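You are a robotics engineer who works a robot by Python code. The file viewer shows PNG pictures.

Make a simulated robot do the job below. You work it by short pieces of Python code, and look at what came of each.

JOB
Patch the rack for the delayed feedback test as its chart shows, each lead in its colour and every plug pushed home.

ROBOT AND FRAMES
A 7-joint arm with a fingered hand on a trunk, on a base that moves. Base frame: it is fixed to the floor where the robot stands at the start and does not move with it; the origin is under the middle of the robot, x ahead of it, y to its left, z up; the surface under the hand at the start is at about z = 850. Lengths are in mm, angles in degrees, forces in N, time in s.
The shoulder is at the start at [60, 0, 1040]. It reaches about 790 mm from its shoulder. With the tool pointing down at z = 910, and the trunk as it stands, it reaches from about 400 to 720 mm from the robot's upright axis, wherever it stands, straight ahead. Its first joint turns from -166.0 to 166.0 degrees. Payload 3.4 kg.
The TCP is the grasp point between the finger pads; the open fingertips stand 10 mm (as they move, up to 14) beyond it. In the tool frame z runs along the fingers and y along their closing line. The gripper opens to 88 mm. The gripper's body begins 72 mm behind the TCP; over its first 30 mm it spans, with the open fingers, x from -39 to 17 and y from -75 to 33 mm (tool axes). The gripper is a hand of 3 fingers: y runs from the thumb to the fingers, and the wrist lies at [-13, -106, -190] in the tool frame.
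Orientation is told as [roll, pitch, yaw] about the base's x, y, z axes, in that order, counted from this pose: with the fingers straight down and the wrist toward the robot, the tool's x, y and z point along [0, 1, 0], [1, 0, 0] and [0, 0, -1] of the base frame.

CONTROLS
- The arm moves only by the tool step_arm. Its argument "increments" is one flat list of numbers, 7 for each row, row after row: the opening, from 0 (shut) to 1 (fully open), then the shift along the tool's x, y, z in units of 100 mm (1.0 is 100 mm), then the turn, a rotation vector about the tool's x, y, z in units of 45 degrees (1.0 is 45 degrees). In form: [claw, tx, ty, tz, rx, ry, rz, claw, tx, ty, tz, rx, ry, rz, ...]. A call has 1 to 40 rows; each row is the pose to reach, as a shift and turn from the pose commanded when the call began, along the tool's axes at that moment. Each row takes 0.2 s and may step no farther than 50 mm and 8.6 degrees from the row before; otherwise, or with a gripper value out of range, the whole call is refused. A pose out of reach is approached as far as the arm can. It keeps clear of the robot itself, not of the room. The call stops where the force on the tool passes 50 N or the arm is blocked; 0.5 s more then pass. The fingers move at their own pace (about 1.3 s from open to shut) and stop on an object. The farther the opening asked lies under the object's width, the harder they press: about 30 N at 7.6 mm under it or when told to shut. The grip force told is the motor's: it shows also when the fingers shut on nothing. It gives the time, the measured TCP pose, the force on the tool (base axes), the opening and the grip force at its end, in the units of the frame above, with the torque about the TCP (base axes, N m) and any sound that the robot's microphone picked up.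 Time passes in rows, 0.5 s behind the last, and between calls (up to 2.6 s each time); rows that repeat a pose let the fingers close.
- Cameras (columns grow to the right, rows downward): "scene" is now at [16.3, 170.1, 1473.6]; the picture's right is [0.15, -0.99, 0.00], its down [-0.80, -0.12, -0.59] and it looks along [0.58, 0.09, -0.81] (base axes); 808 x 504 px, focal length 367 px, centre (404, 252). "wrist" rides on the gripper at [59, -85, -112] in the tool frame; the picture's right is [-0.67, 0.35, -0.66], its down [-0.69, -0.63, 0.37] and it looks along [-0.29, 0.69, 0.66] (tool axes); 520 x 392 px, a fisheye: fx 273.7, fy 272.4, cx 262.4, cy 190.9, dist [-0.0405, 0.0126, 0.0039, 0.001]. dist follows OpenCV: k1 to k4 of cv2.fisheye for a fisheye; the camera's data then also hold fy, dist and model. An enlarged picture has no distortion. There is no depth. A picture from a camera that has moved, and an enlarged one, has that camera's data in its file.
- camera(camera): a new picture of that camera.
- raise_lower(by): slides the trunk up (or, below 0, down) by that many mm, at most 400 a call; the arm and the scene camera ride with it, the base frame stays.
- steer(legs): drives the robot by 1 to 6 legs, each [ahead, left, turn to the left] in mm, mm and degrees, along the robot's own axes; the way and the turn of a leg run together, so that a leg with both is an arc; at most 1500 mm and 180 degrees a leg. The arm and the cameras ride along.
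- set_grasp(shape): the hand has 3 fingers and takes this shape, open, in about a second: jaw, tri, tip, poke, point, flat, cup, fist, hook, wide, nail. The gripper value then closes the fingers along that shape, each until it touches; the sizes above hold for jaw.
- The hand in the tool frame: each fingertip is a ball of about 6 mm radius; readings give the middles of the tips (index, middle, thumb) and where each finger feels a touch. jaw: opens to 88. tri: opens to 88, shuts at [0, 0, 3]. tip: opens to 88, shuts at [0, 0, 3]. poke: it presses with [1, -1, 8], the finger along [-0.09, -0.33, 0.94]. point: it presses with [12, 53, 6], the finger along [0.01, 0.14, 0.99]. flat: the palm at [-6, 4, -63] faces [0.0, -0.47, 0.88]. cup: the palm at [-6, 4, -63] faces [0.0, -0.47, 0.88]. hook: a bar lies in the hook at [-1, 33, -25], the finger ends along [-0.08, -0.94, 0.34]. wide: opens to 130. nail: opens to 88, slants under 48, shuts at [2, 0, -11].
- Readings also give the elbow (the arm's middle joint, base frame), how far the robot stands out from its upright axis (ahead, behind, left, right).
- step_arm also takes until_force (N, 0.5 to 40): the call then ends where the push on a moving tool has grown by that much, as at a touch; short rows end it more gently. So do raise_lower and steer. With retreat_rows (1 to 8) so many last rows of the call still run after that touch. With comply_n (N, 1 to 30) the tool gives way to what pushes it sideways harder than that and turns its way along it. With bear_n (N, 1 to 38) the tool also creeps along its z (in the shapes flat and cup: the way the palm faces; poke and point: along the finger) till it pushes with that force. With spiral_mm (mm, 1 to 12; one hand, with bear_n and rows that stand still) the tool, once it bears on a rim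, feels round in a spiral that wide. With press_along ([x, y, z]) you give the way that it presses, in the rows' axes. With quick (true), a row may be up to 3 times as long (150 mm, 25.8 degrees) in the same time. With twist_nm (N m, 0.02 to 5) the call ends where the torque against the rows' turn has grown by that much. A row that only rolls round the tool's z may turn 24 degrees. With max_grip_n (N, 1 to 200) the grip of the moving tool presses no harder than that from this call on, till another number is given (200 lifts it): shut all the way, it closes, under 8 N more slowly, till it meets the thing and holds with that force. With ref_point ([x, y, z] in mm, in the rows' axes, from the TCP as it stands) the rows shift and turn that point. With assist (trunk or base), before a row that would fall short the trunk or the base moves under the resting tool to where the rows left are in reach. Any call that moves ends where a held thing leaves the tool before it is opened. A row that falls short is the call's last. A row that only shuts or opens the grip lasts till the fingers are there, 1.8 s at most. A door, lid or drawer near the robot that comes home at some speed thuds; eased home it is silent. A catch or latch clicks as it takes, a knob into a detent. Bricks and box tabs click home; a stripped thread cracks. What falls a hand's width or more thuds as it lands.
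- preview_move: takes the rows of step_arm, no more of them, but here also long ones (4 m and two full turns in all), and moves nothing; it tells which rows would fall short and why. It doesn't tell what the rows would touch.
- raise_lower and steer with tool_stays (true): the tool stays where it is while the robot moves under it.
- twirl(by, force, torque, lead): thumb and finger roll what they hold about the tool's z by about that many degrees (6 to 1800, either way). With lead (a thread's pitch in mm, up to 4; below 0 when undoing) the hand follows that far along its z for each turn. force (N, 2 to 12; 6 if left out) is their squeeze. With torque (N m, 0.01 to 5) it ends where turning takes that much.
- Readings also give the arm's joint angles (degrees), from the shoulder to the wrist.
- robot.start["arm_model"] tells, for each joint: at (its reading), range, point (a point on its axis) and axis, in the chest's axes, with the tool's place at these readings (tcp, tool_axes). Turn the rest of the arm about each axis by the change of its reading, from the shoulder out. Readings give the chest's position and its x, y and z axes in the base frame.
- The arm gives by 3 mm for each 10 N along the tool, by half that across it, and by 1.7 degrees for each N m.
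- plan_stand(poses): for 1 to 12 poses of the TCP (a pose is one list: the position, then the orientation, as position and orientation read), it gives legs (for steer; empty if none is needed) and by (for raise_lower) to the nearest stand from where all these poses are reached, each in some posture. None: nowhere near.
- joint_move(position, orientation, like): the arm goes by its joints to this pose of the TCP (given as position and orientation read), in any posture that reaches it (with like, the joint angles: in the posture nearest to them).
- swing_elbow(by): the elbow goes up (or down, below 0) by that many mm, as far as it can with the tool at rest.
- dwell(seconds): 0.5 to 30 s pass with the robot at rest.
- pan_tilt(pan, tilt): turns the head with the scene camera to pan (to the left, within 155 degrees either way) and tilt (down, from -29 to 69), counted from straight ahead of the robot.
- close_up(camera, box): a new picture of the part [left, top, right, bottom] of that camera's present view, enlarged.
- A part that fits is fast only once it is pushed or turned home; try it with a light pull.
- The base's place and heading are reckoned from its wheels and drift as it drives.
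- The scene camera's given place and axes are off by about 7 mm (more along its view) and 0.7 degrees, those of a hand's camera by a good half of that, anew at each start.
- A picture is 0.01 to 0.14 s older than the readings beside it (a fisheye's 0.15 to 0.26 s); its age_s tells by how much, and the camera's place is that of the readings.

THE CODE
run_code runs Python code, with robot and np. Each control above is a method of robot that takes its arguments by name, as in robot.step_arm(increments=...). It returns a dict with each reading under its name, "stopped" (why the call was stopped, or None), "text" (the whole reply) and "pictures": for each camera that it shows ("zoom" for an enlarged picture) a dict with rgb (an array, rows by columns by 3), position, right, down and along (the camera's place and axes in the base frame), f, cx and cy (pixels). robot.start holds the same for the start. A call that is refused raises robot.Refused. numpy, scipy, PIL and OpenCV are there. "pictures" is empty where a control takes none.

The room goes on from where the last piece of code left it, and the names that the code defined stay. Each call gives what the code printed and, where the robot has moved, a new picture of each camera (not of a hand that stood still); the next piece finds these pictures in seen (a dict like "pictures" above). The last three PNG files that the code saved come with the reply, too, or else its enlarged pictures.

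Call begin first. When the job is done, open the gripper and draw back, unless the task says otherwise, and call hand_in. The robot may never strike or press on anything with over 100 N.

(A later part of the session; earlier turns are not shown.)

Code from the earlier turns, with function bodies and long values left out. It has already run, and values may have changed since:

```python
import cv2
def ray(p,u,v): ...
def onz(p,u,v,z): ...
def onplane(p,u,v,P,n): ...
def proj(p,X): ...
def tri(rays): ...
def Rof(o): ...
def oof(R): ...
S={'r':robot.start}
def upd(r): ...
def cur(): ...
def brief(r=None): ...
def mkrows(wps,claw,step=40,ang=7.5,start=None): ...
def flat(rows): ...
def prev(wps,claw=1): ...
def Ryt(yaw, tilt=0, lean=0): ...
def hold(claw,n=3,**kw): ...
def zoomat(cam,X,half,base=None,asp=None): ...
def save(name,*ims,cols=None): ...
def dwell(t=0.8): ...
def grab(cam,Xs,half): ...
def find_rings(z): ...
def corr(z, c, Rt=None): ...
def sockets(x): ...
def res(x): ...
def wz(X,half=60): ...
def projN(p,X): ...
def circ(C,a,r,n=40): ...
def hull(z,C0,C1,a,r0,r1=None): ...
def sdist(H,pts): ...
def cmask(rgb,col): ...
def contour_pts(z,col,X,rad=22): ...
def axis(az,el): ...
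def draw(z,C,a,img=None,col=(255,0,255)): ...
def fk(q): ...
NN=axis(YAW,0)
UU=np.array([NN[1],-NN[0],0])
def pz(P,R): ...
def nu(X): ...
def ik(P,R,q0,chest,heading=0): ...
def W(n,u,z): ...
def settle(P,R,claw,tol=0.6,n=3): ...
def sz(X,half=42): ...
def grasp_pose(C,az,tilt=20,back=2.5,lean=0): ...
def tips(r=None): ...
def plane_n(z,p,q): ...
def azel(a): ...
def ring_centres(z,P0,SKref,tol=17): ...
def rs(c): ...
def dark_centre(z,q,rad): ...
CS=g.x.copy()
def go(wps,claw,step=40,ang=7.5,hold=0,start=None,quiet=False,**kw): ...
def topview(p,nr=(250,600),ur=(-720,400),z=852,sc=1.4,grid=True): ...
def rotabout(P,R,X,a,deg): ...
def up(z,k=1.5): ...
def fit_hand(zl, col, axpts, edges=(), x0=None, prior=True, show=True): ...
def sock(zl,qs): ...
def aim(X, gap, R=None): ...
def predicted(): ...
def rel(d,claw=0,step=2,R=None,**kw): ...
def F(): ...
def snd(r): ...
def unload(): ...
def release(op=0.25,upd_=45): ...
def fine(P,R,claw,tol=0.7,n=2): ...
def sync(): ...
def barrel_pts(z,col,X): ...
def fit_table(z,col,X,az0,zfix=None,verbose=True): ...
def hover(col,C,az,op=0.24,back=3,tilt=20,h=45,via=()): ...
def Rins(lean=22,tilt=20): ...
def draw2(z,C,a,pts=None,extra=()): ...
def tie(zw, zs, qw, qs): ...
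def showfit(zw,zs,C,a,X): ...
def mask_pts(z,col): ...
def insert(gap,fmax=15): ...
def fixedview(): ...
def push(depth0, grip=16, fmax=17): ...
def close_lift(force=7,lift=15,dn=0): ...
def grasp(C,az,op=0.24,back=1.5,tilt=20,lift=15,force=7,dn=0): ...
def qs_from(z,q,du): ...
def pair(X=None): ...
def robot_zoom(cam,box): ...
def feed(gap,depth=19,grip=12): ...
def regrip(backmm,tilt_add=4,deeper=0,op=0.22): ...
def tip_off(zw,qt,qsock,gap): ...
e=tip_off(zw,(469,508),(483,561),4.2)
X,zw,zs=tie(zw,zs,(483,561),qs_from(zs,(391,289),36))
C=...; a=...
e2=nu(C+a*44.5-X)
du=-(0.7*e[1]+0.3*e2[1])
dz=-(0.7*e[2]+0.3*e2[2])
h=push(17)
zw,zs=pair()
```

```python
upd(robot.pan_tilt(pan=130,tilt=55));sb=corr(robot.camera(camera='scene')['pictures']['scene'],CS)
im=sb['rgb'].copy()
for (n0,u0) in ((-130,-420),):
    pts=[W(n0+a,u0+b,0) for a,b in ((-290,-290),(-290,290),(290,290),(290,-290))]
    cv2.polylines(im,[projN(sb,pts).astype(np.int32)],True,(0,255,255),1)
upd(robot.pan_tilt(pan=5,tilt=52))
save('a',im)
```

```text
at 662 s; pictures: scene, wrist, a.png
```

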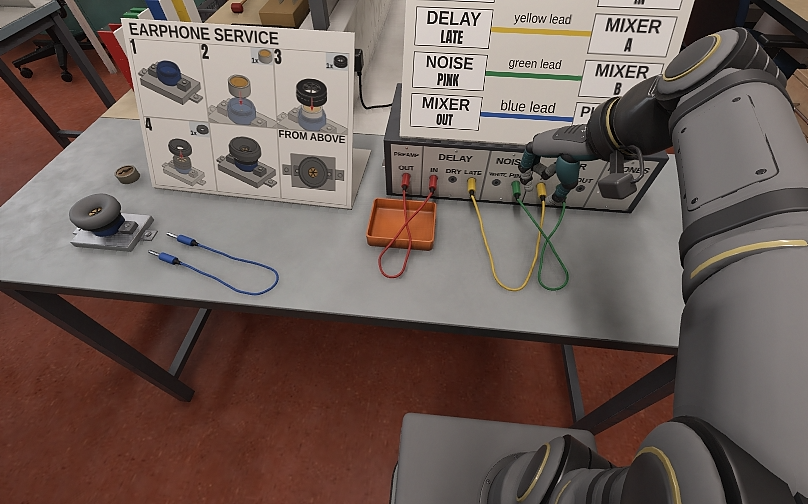

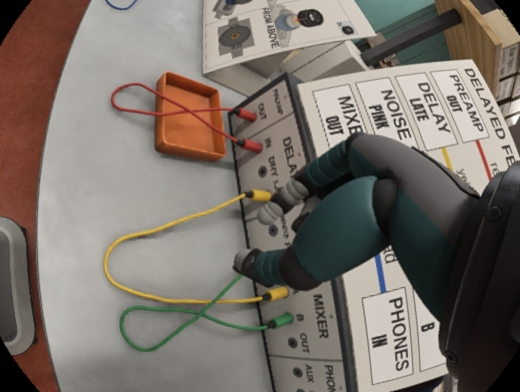

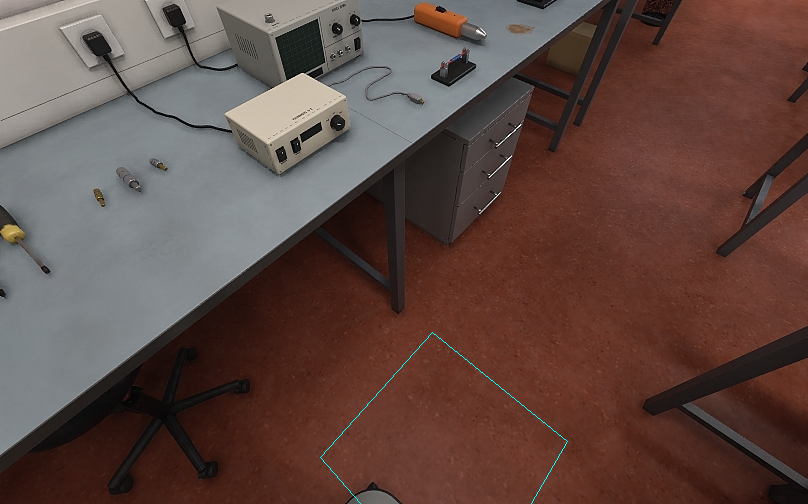

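```python
ob=[nu(onz(sb,398,311,0)),nu(onz(sb,246,388,0)),nu(onz(sb,210,470,0)),nu(onz(sb,400,150,850)),nu(onz(sb,100,385,850))];print(ob)
if max(o[0] for o in ob)<-480:
    r=upd(robot.steer(legs=[[-110,400,0]]));print(r['stopped'],r['robot x, y, heading'],r['stands out'])
    upd(robot.pan_tilt(pan=-5,tilt=55))
    go([(W(330,-420,950),Ryt(40,0))],0.25,step=18);dwell(1.2);sync();brief()
    zs=sz(W(340,-520,857),70);zw=wz(W(330,-460,852),85)
    save('a',topview(zs,nr=(240,470),ur=(-740,-340),sc=2.6),zw)
```

```text
[array([-585.99, -688.24,    0.  ]), array([-794.83,  -93.66,    0.  ]), array([-662.77,  134.27,    0.  ]), array([-542.72, -685.43,  850.  ]), array([-526.76,  -40.74,  850.  ])]
None [-206.0, 360.1, 13.7] [437.0, 269.0, 281.0, 273.0]
{'stopped': None, 'time': 668.3, 'position': array([219.77, 486.48, 949.65]), 'orientation': array([-0.1 , -0.12, 39.93]), 'force': [0.2, -0.5, -0.4], 'torque': [0.01, 0.01, -0.01], 'gripper_width': 23.6, 'finger_force': 0.1, 'joint angles': [32.4, -11.3, 22.9, 116.7, 34.7, 46.9, -53.1], 'elbow': [-158.2, 390.6, 1193.0]}
at 668 s; pictures: scene, wrist, a.png
```

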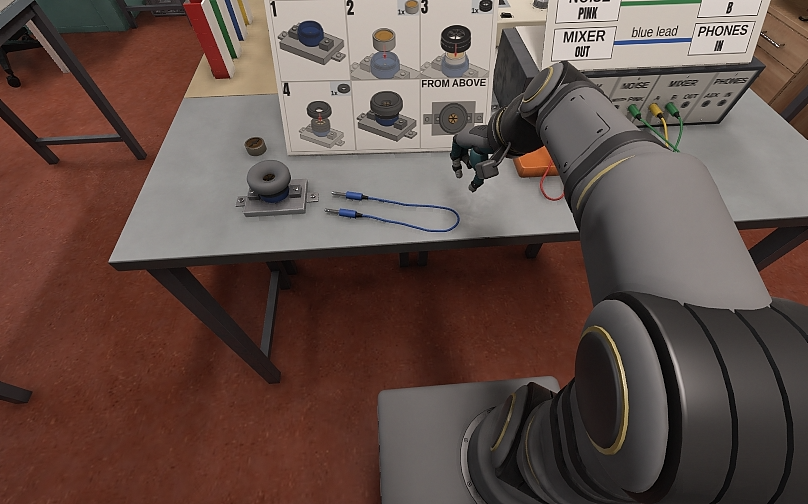

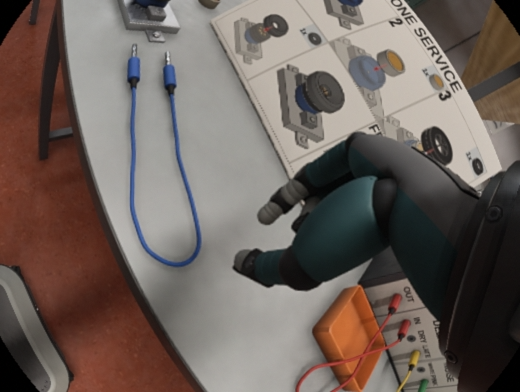

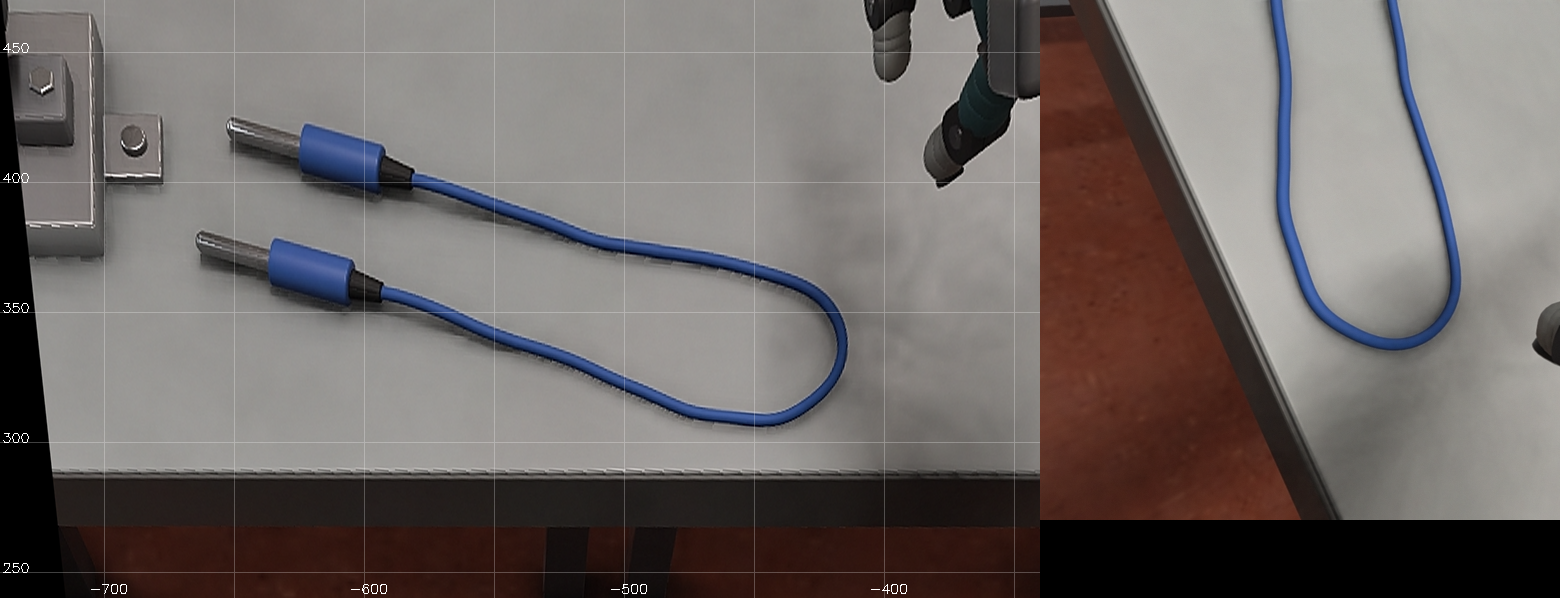

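```python
for q_ in ((270,300),(290,322),(315,337),(345,345),(380,337),(405,315)): print(nu(onz(zw,*q_,851.6)))
print('edge',nu(onz(zw,215,320,849.5)),nu(onz(zw,285,490,849.5)))
K=onz(zw,322,340,851.6);print(nu(K))
Rk=Ryt(45,0);Pk=K+[0,0,9]
hold(0.2,2)
go([(Pk+[0,0,22],Rk)],0.2,step=12);dwell(0.8);sync()
r=go([(Pk+[0,0,-4],Rk)],0.2,step=1.5,until_force=2);sync();tips();print(nu(cur()[0]));brief()
save('a',wz(K,70),sz(K,40))
```

```text
[ 307.2  -446.16  851.6 ]
[ 309.98 -436.86  851.6 ]
[ 315.24 -428.72  851.6 ]
[ 323.27 -421.57  851.6 ]
[ 335.98 -418.08  851.6 ]
[ 348.64 -420.68  851.6 ]
edge [ 290.9  -447.42  849.5 ] [ 289.  -391.8  849.5]
[ 316.92 -426.75  851.6 ]
STOPPED stopped in row 18: the force on the tool changed by as much as was asked; the commanded pose now lies on the r
{'position': array([203.89, 491.45, 860.56]), 'force': [0.1, 0.6, 1.2], 'torque': [0.02, 0.0, 0.03], 'gripper_width': 18.0, 'finger_force': 0.0, 'fingertips': [[-0.7, 14.3, 3.0], [-7.3, -3.4, -39.8], [-0.3, -15.3, 2.2]], 'touch': [[2.9, 15.7, 9.8], None, None]}
[ 316.65 -427.58  860.56]
{'stopped': "stopped in row 18: the force on the tool changed by as much as was asked; the commanded pose now lies on the row's line, as far along as the tool got", 'time': 676.0, 'position': array([203.89, 491.45, 860.56]), 'orientation': array([-0.06,  0.04, 44.96]), 'force': [0.1, 0.6, 1.2], 'torque': [0.02, 0.0, 0.03], 'gripper_width': 18.0, 'finger_force': 0.0, 'joint angles': [28.0, -5.7, 20.5, 128.9, 45.7, 34.6, -72.0], 'elbow': [-138.7, 384.5, 1197.6]}
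at 676 s; pictures: scene, wrist, a.png
```

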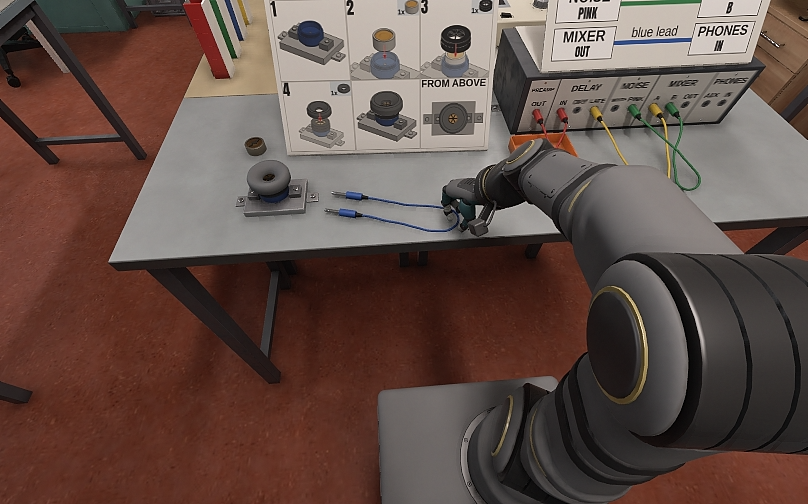

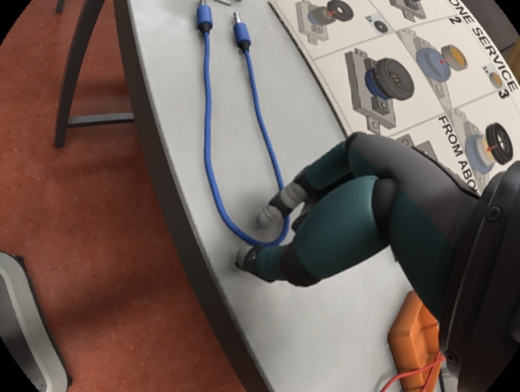

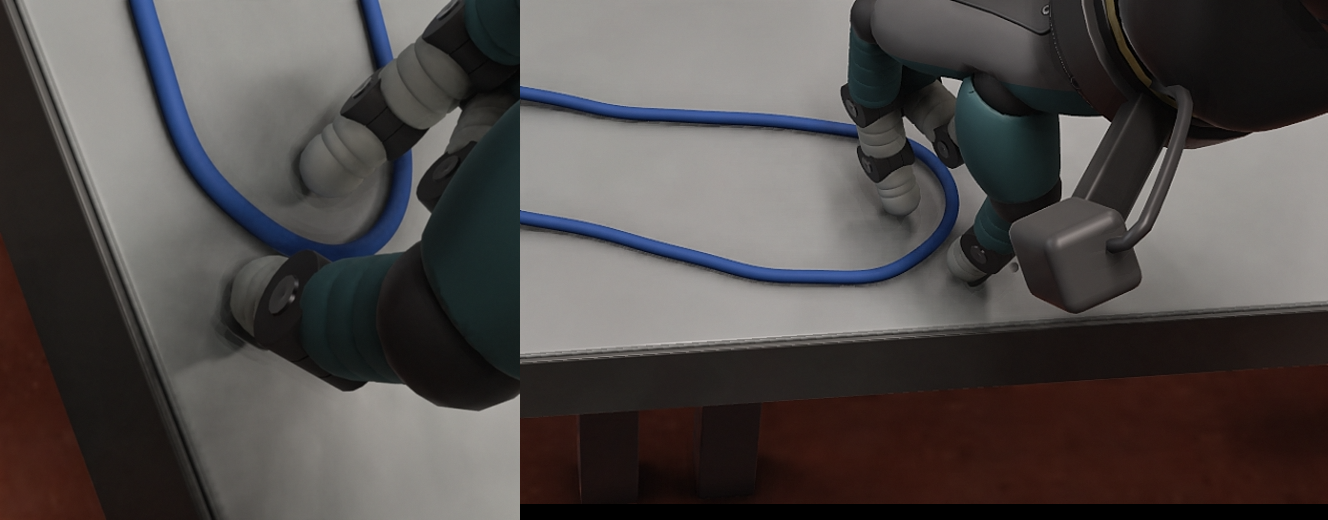

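```python
r=rel(-NN*30+UU*12,claw=0.2,step=2,until_force=6);print(F());i0=wz(cur()[0],70)
r=rel(-NN*32+UU*8,claw=0.2,step=2,until_force=6);dwell(0.6);sync();print(F(),nu(cur()[0]))
save('a',i0,wz(cur()[0],70),sz(W(320,-520,857),55))
```

```text
[-0.39  0.32  0.8 ]
[0.06 0.08 0.31] [ 255.13 -406.15  861.11]
at 684 s; pictures: scene, wrist, a.png
```

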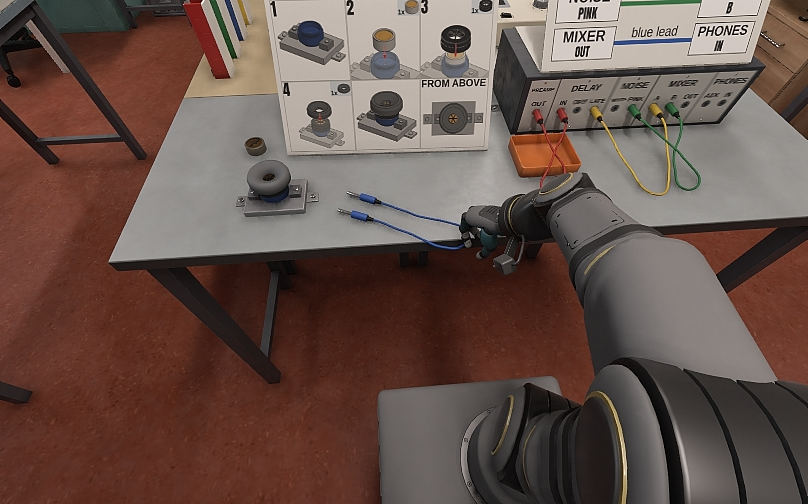

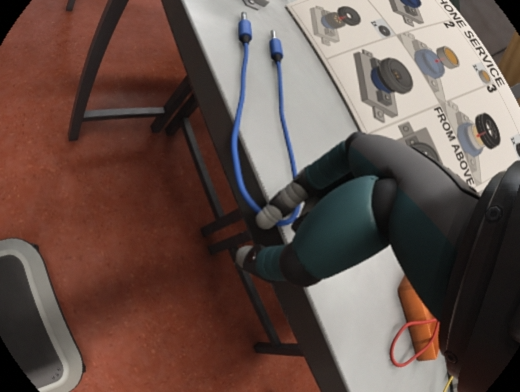

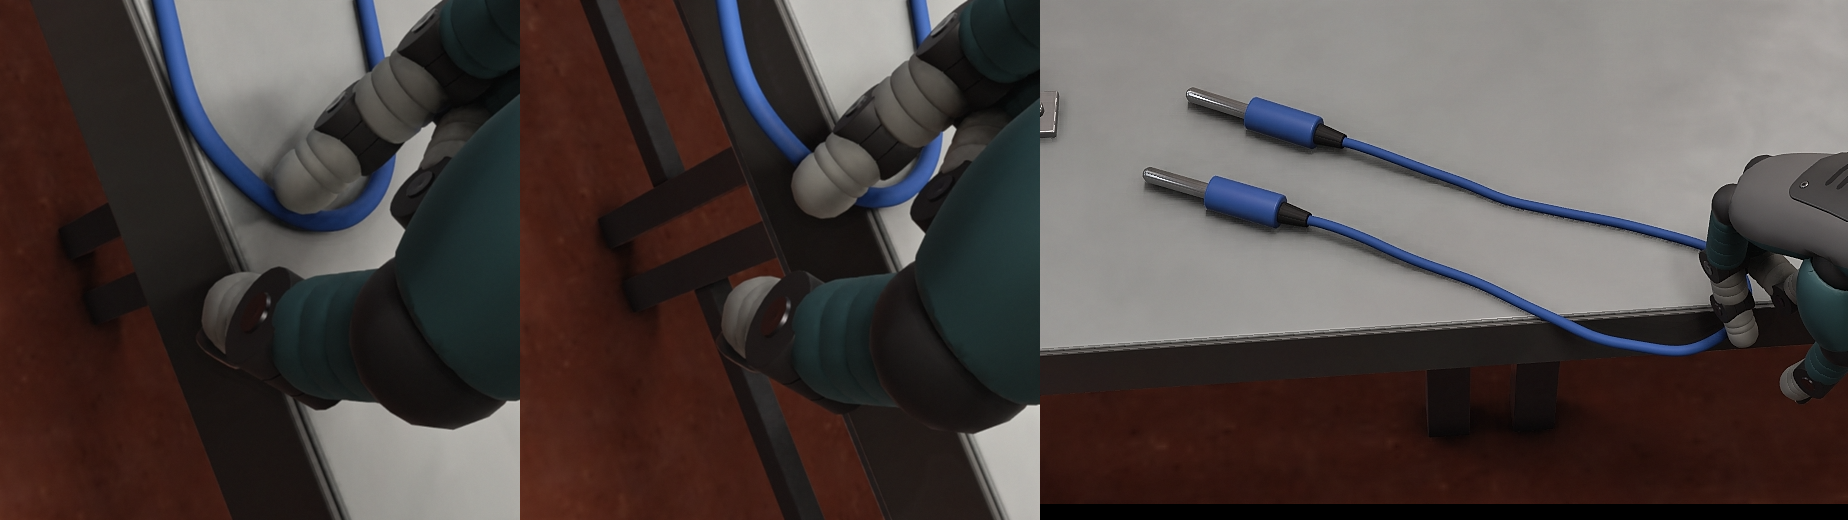

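```python
rel([0,0,12],claw=0.2,step=4)
go([(W(275,-425,905),Ryt(25,0))],0.2,step=12,ang=4);dwell(1);sync()
zw=wz(W(275,-435,851),75);zs=sz(W(290,-450,851),42)
save('a',topview(zw,nr=(230,350),ur=(-510,-370),sc=5,z=851),topview(zs,nr=(230,350),ur=(-510,-370),sc=5,z=851))
```

```text
at 688 s; pictures: scene, wrist, a.png
```

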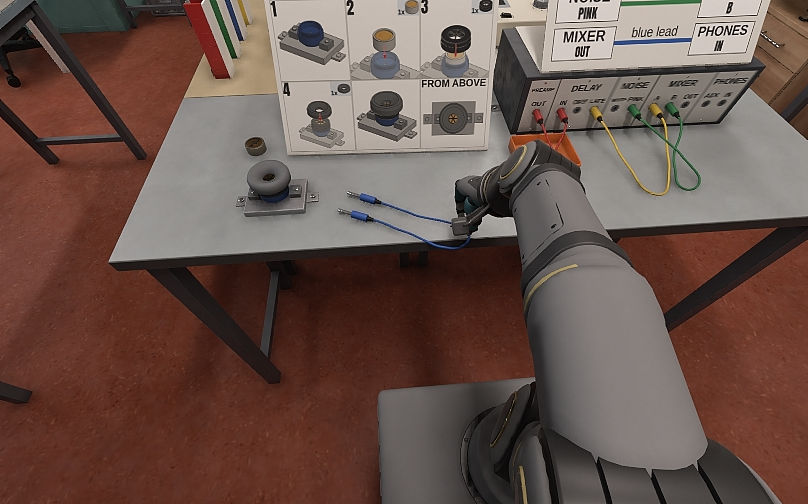

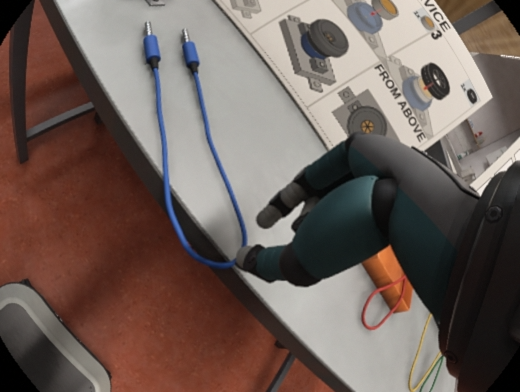

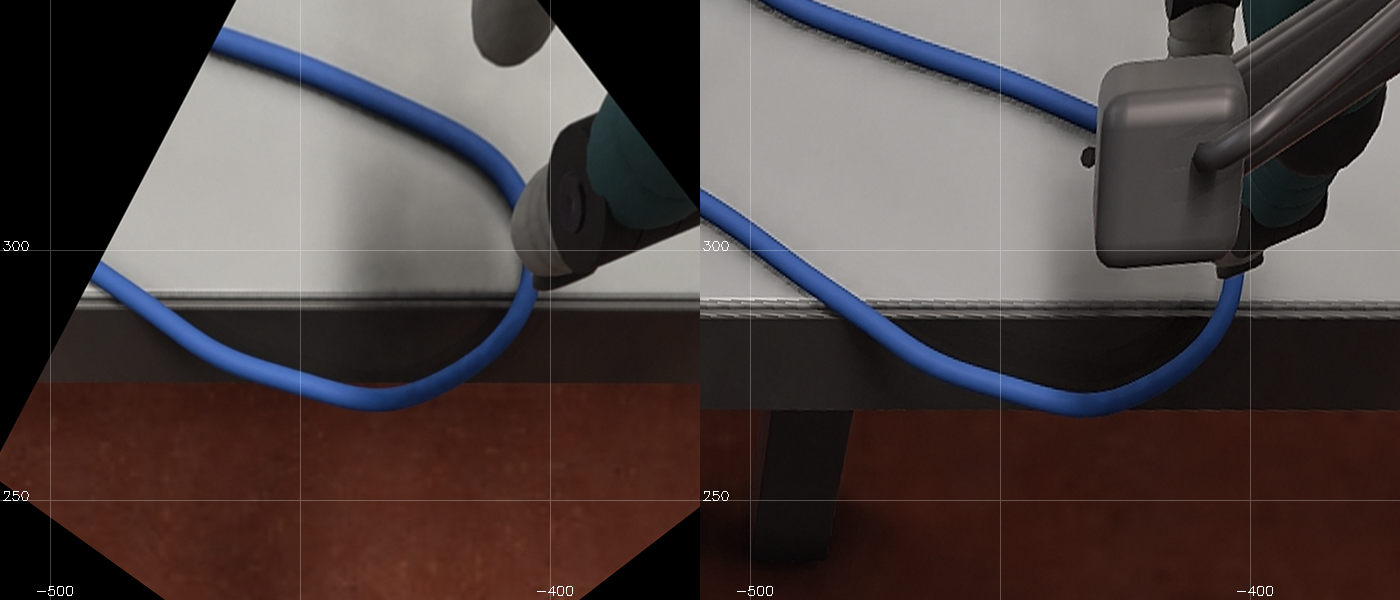

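```python
Rk=Ryt(18,0);hold(0.16,3);ft=np.array(S['r']['fingertips']);print(ft)
Pk=W(280,-433.5,847)-Rk@np.array([0,12.8,3])
go([(Pk+[0,0,20],Rk)],0.16,step=10,ang=4);print(fine(Pk+[0,0,20],Rk,0.16,tol=1.0,n=1))
r=go([(Pk,Rk)],0.16,step=1.5,until_force=2);sync();tips();print(nu(cur()[0]))
i0=wz(cur()[0],65);i1=sz(W(280,-440,851),30)
save('a',i0,i1)
```

```text
[[  0.4  12.5   2.7]
 [ -7.2  -3.1 -39.3]
 [ -0.5 -13.3   1.2]]
[ 1.28  1.26 -0.87]
{'position': array([153.51, 485.29, 850.13]), 'force': [-0.9, 0.6, 0.7], 'torque': [0.02, -0.03, 0.02], 'gripper_width': 13.7, 'finger_force': 0.0, 'fingertips': [[-0.4, 12.6, 2.9], [-7.2, -3.1, -39.3], [-0.4, -14.0, 1.2]], 'touch': None}
[ 266.27 -433.79  850.13]
at 696 s; pictures: scene, wrist, a.png
```

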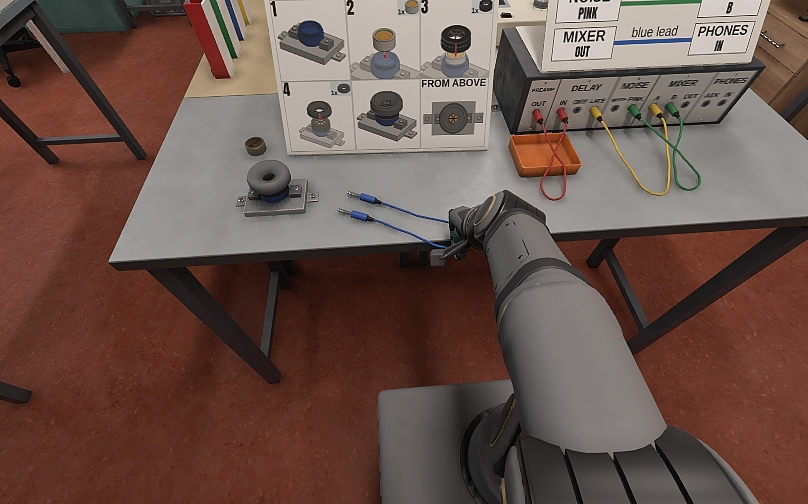

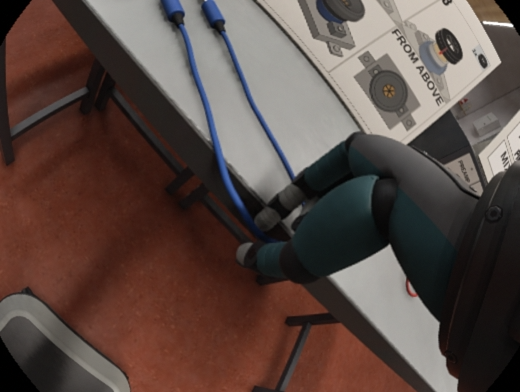

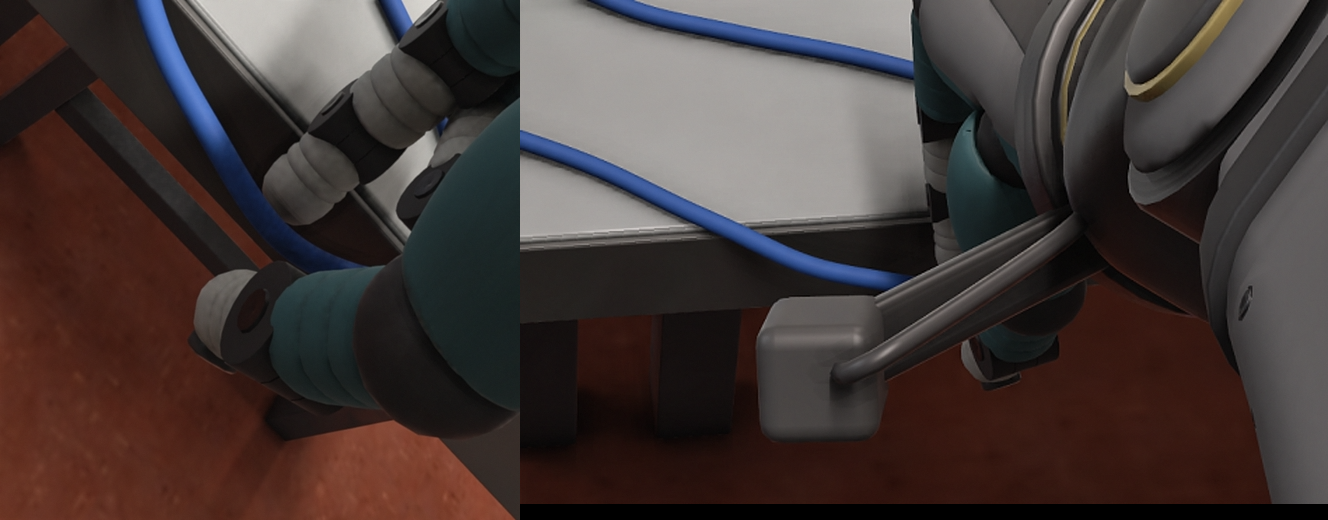

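```python
P,R=cur()
r=go([(P-NN*4+[0,0,-4],R),(P-NN*12+[0,0,-9],R)],0.16,step=1.5,until_force=2);dwell(0.5);i0=fixedview()
hold(0,6,max_grip_n=8);tips();i1=fixedview()
rel([0,0,35],step=4);dwell(0.5);tips();i2=fixedview()
save('a',i0,i1,i2)
```

```text
{'position': [148.6, 483.9, 845.7], 'force': [-0.2, 0.1, 0.0], 'torque': [0.03, 0.0, 0.01], 'gripper_width': 0.0, 'finger_force': 8.4, 'fingertips': [[0.7, 3.0, 2.4], [-6.8, -3.5, -46.5], [-0.6, -2.6, 2.7]], 'touch': None}
{'position': [148.6, 484.0, 881.1], 'force': [0.1, 0.8, -0.9], 'torque': [0.0, -0.01, 0.0], 'gripper_width': 0.0, 'finger_force': 8.3, 'fingertips': [[1.8, 1.9, 2.7], [-7.5, -2.0, -49.3], [-0.6, -2.6, 2.7]], 'touch': None}
at 703 s; pictures: scene, wrist, a.png
```

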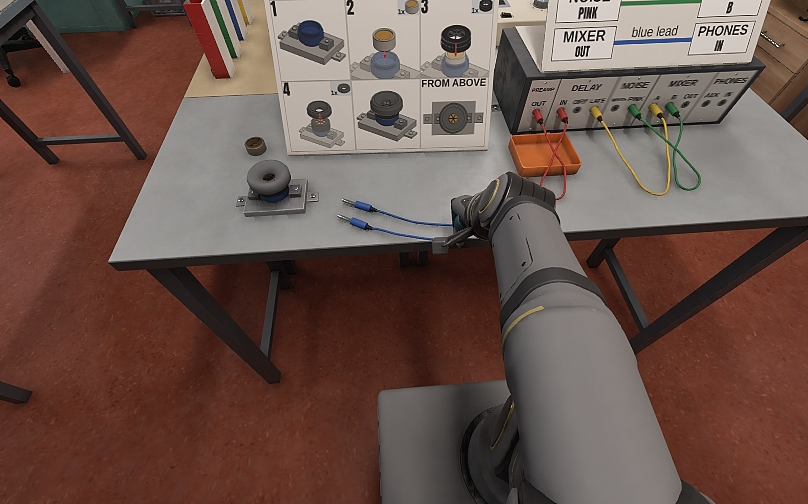

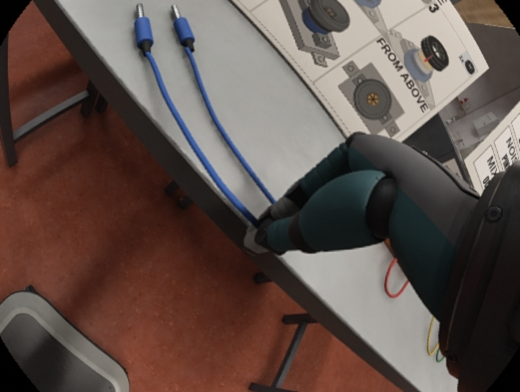

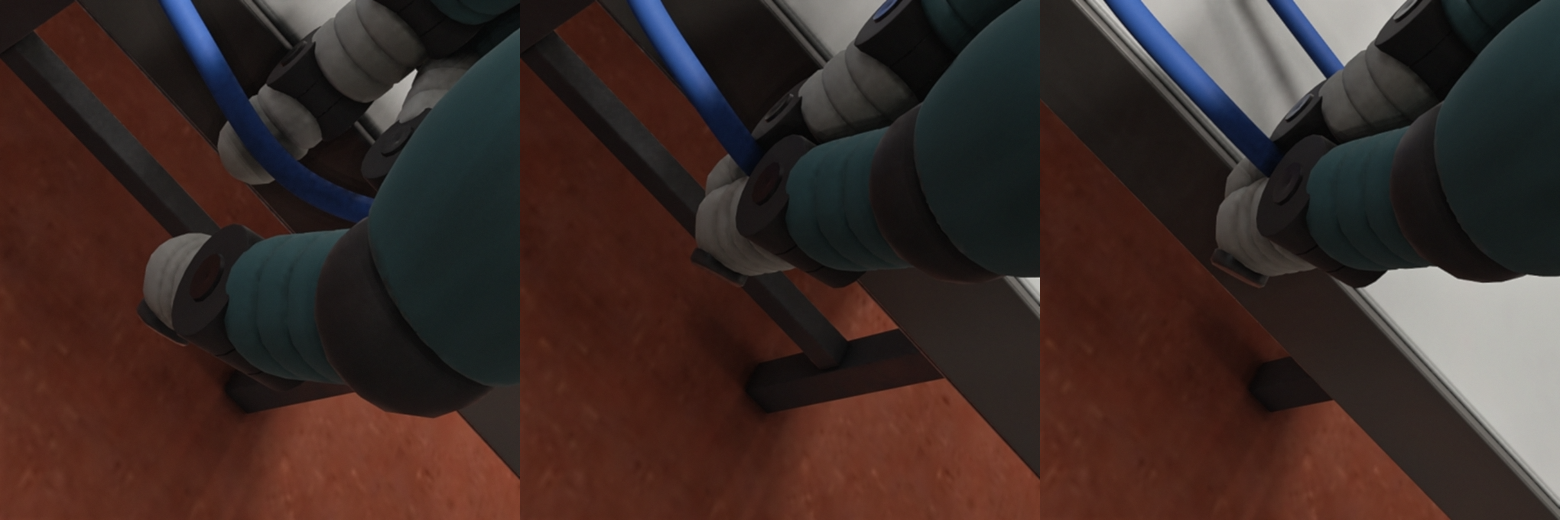

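```python
hold(0,1,max_grip_n=7)
go([(W(320,-425,915),Ryt(25,0)),(W(375,-445,990),Ryt(35,0)),(W(390,-475,1060),Ryt(40,0))],0,step=7,ang=3);dwell(0.5);tips()
i0=sz(W(380,-520,900),65)
go([(W(390,-480,1130),Ryt(40,0))],0,step=5);dwell(0.5)
r=upd(robot.raise_lower(by=110,tool_stays=True));print(r['stopped'])
go([(W(390,-480,1200),Ryt(40,0))],0,step=6);dwell(2);tips();sync();brief()
upd(robot.pan_tilt(pan=-8,tilt=48))
P,R=cur();zs=sz(P-[0,0,150],75);zw=wz(P-[0,0,200],70)
save('a',i0,zs);save('b',zw)
```

```text
{'position': [262.0, 555.2, 1058.5], 'force': [-0.5, 0.4, -1.2], 'torque': [-0.01, 0.01, 0.01], 'gripper_width': 0.0, 'finger_force': 7.2, 'fingertips': [[5.4, 0.1, 3.1], [-7.5, -2.0, -49.3], [1.0, -2.8, 3.0]], 'touch': None}
None
{'position': [261.9, 557.9, 1199.8], 'force': [0.1, 0.8, -0.4], 'torque': [0.02, -0.01, -0.02], 'gripper_width': 0.0, 'finger_force': 6.8, 'fingertips': [[5.4, 0.1, 3.1], [-7.5, -2.0, -49.3], [1.0, -2.8, 3.0]], 'touch': None}
{'stopped': None, 'time': 722.9, 'position': array([ 262.39,  557.62, 1199.93]), 'orientation': array([ 0.23,  0.24, 40.09]), 'force': [0.1, 0.8, -0.4], 'torque': [0.02, -0.01, -0.02], 'gripper_width': 0.0, 'finger_force': 6.8, 'joint angles': [31.7, 6.0, 39.4, 73.9, 9.0, 66.6, -21.0], 'elbow': [-89.4, 381.9, 1293.0]}
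at 724 s; pictures: scene, wrist, a.png, b.png
```

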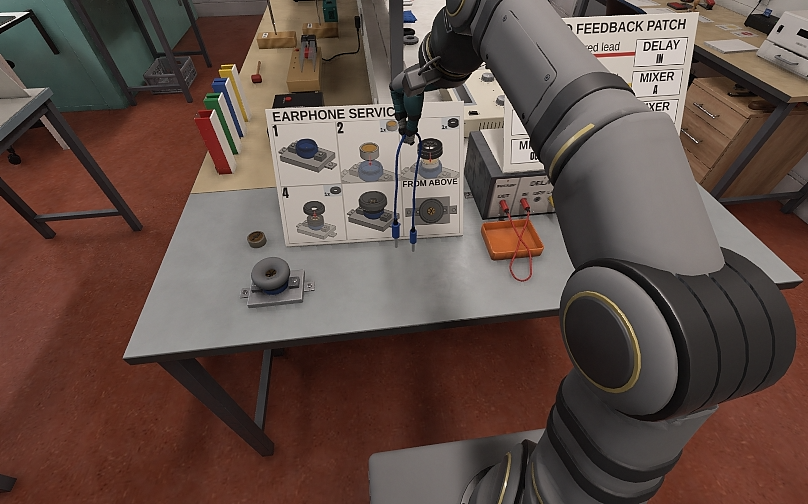

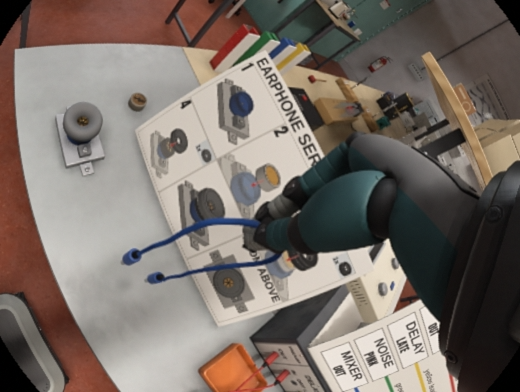

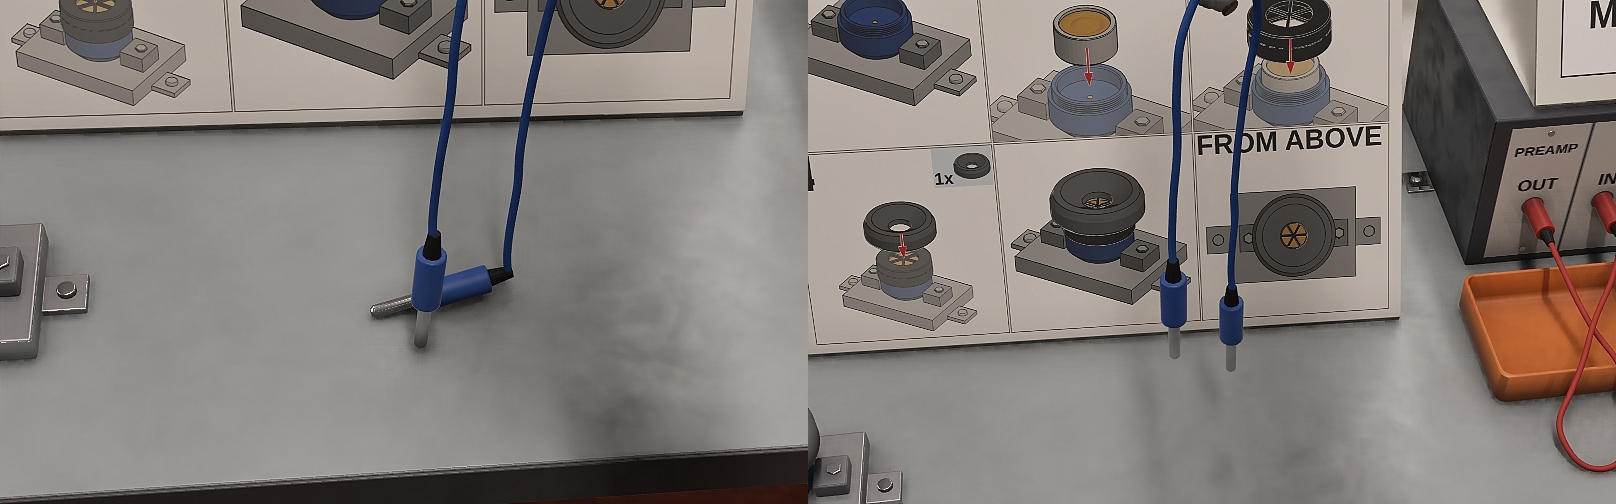

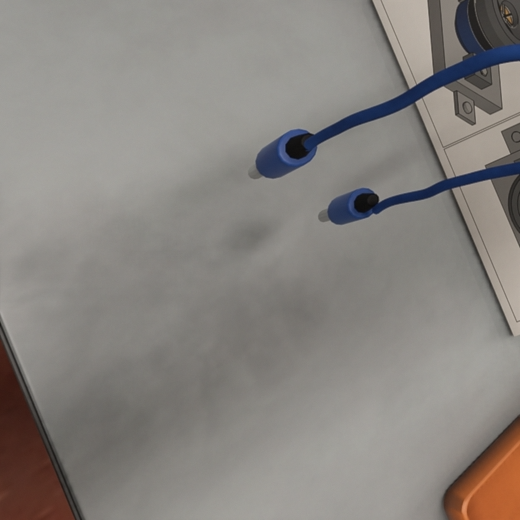

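```python
Ts=[]
for a_,b_ in (((1174-808,354),(253,174)),((1231-808,367),(322,216))):
    T,e=tri([ray(zs,*a_),ray(zw,*b_)]);Ts.append(T);print(nu(T),nu(T-P),e)
if min(T[2] for T in Ts)>905:
    r=upd(robot.steer(legs=[[0,-500,0]]));print(r['stopped'],r['robot x, y, heading']);dwell(1)
    r=upd(robot.steer(legs=[[45,0,0]]));print(r['stopped'],r['robot x, y, heading']);dwell(2);sync();tips();print(nu(cur()[0]))
```

```text
[ 368.89 -501.98  996.15] [ -19.63  -24.23 -203.25] [0.26956370425700915, 0.26956370425681553]
[ 403.07 -467.63  943.32] [  14.55   10.11 -256.08] [2.150882669889813, 2.150882669889751]
None [-83.6, -141.2, 13.5]
None [-39.3, -128.7, 13.7]
{'position': array([ 428.07,   70.03, 1200.59]), 'force': [-0.5, 0.0, -0.9], 'torque': [-0.01, -0.01, 0.0], 'gripper_width': 0.0, 'finger_force': 6.8, 'fingertips': [[5.4, 0.1, 3.1], [-7.5, -2.0, -49.3], [1.0, -2.8, 3.0]], 'touch': None}
[ 432.3    35.53 1200.59]
at 734 s; pictures: scene, wrist
```

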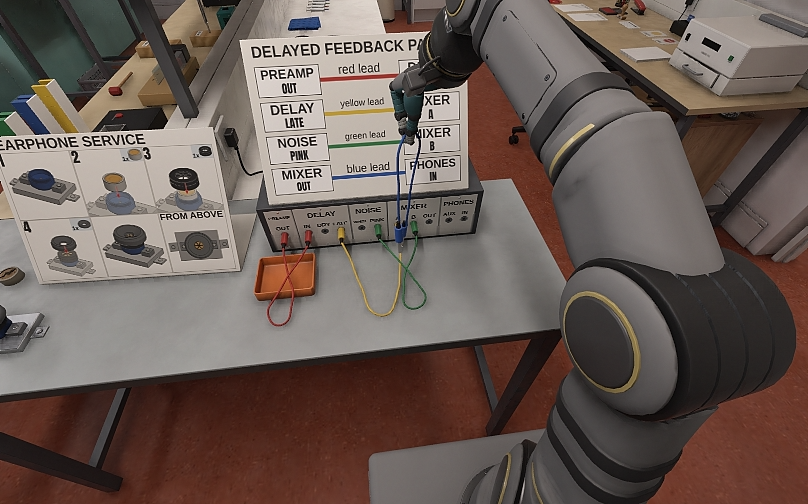

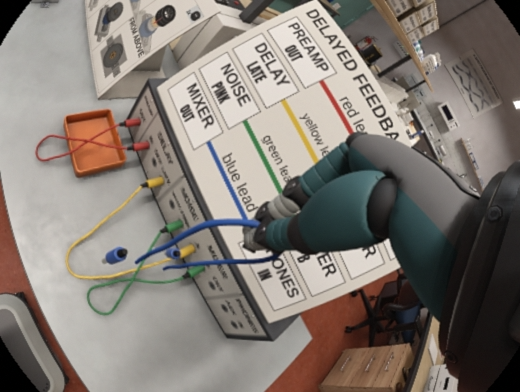

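```python
P,R=cur();i0=wz(P-[0,0,200],60);s1=sz(P-[0,0,200],42)
dwell(2)
i1=wz(P-[0,0,200],60)
save('a',i0,i1,s1)
```

```text
at 739 s; pictures: scene, wrist, a.png
```

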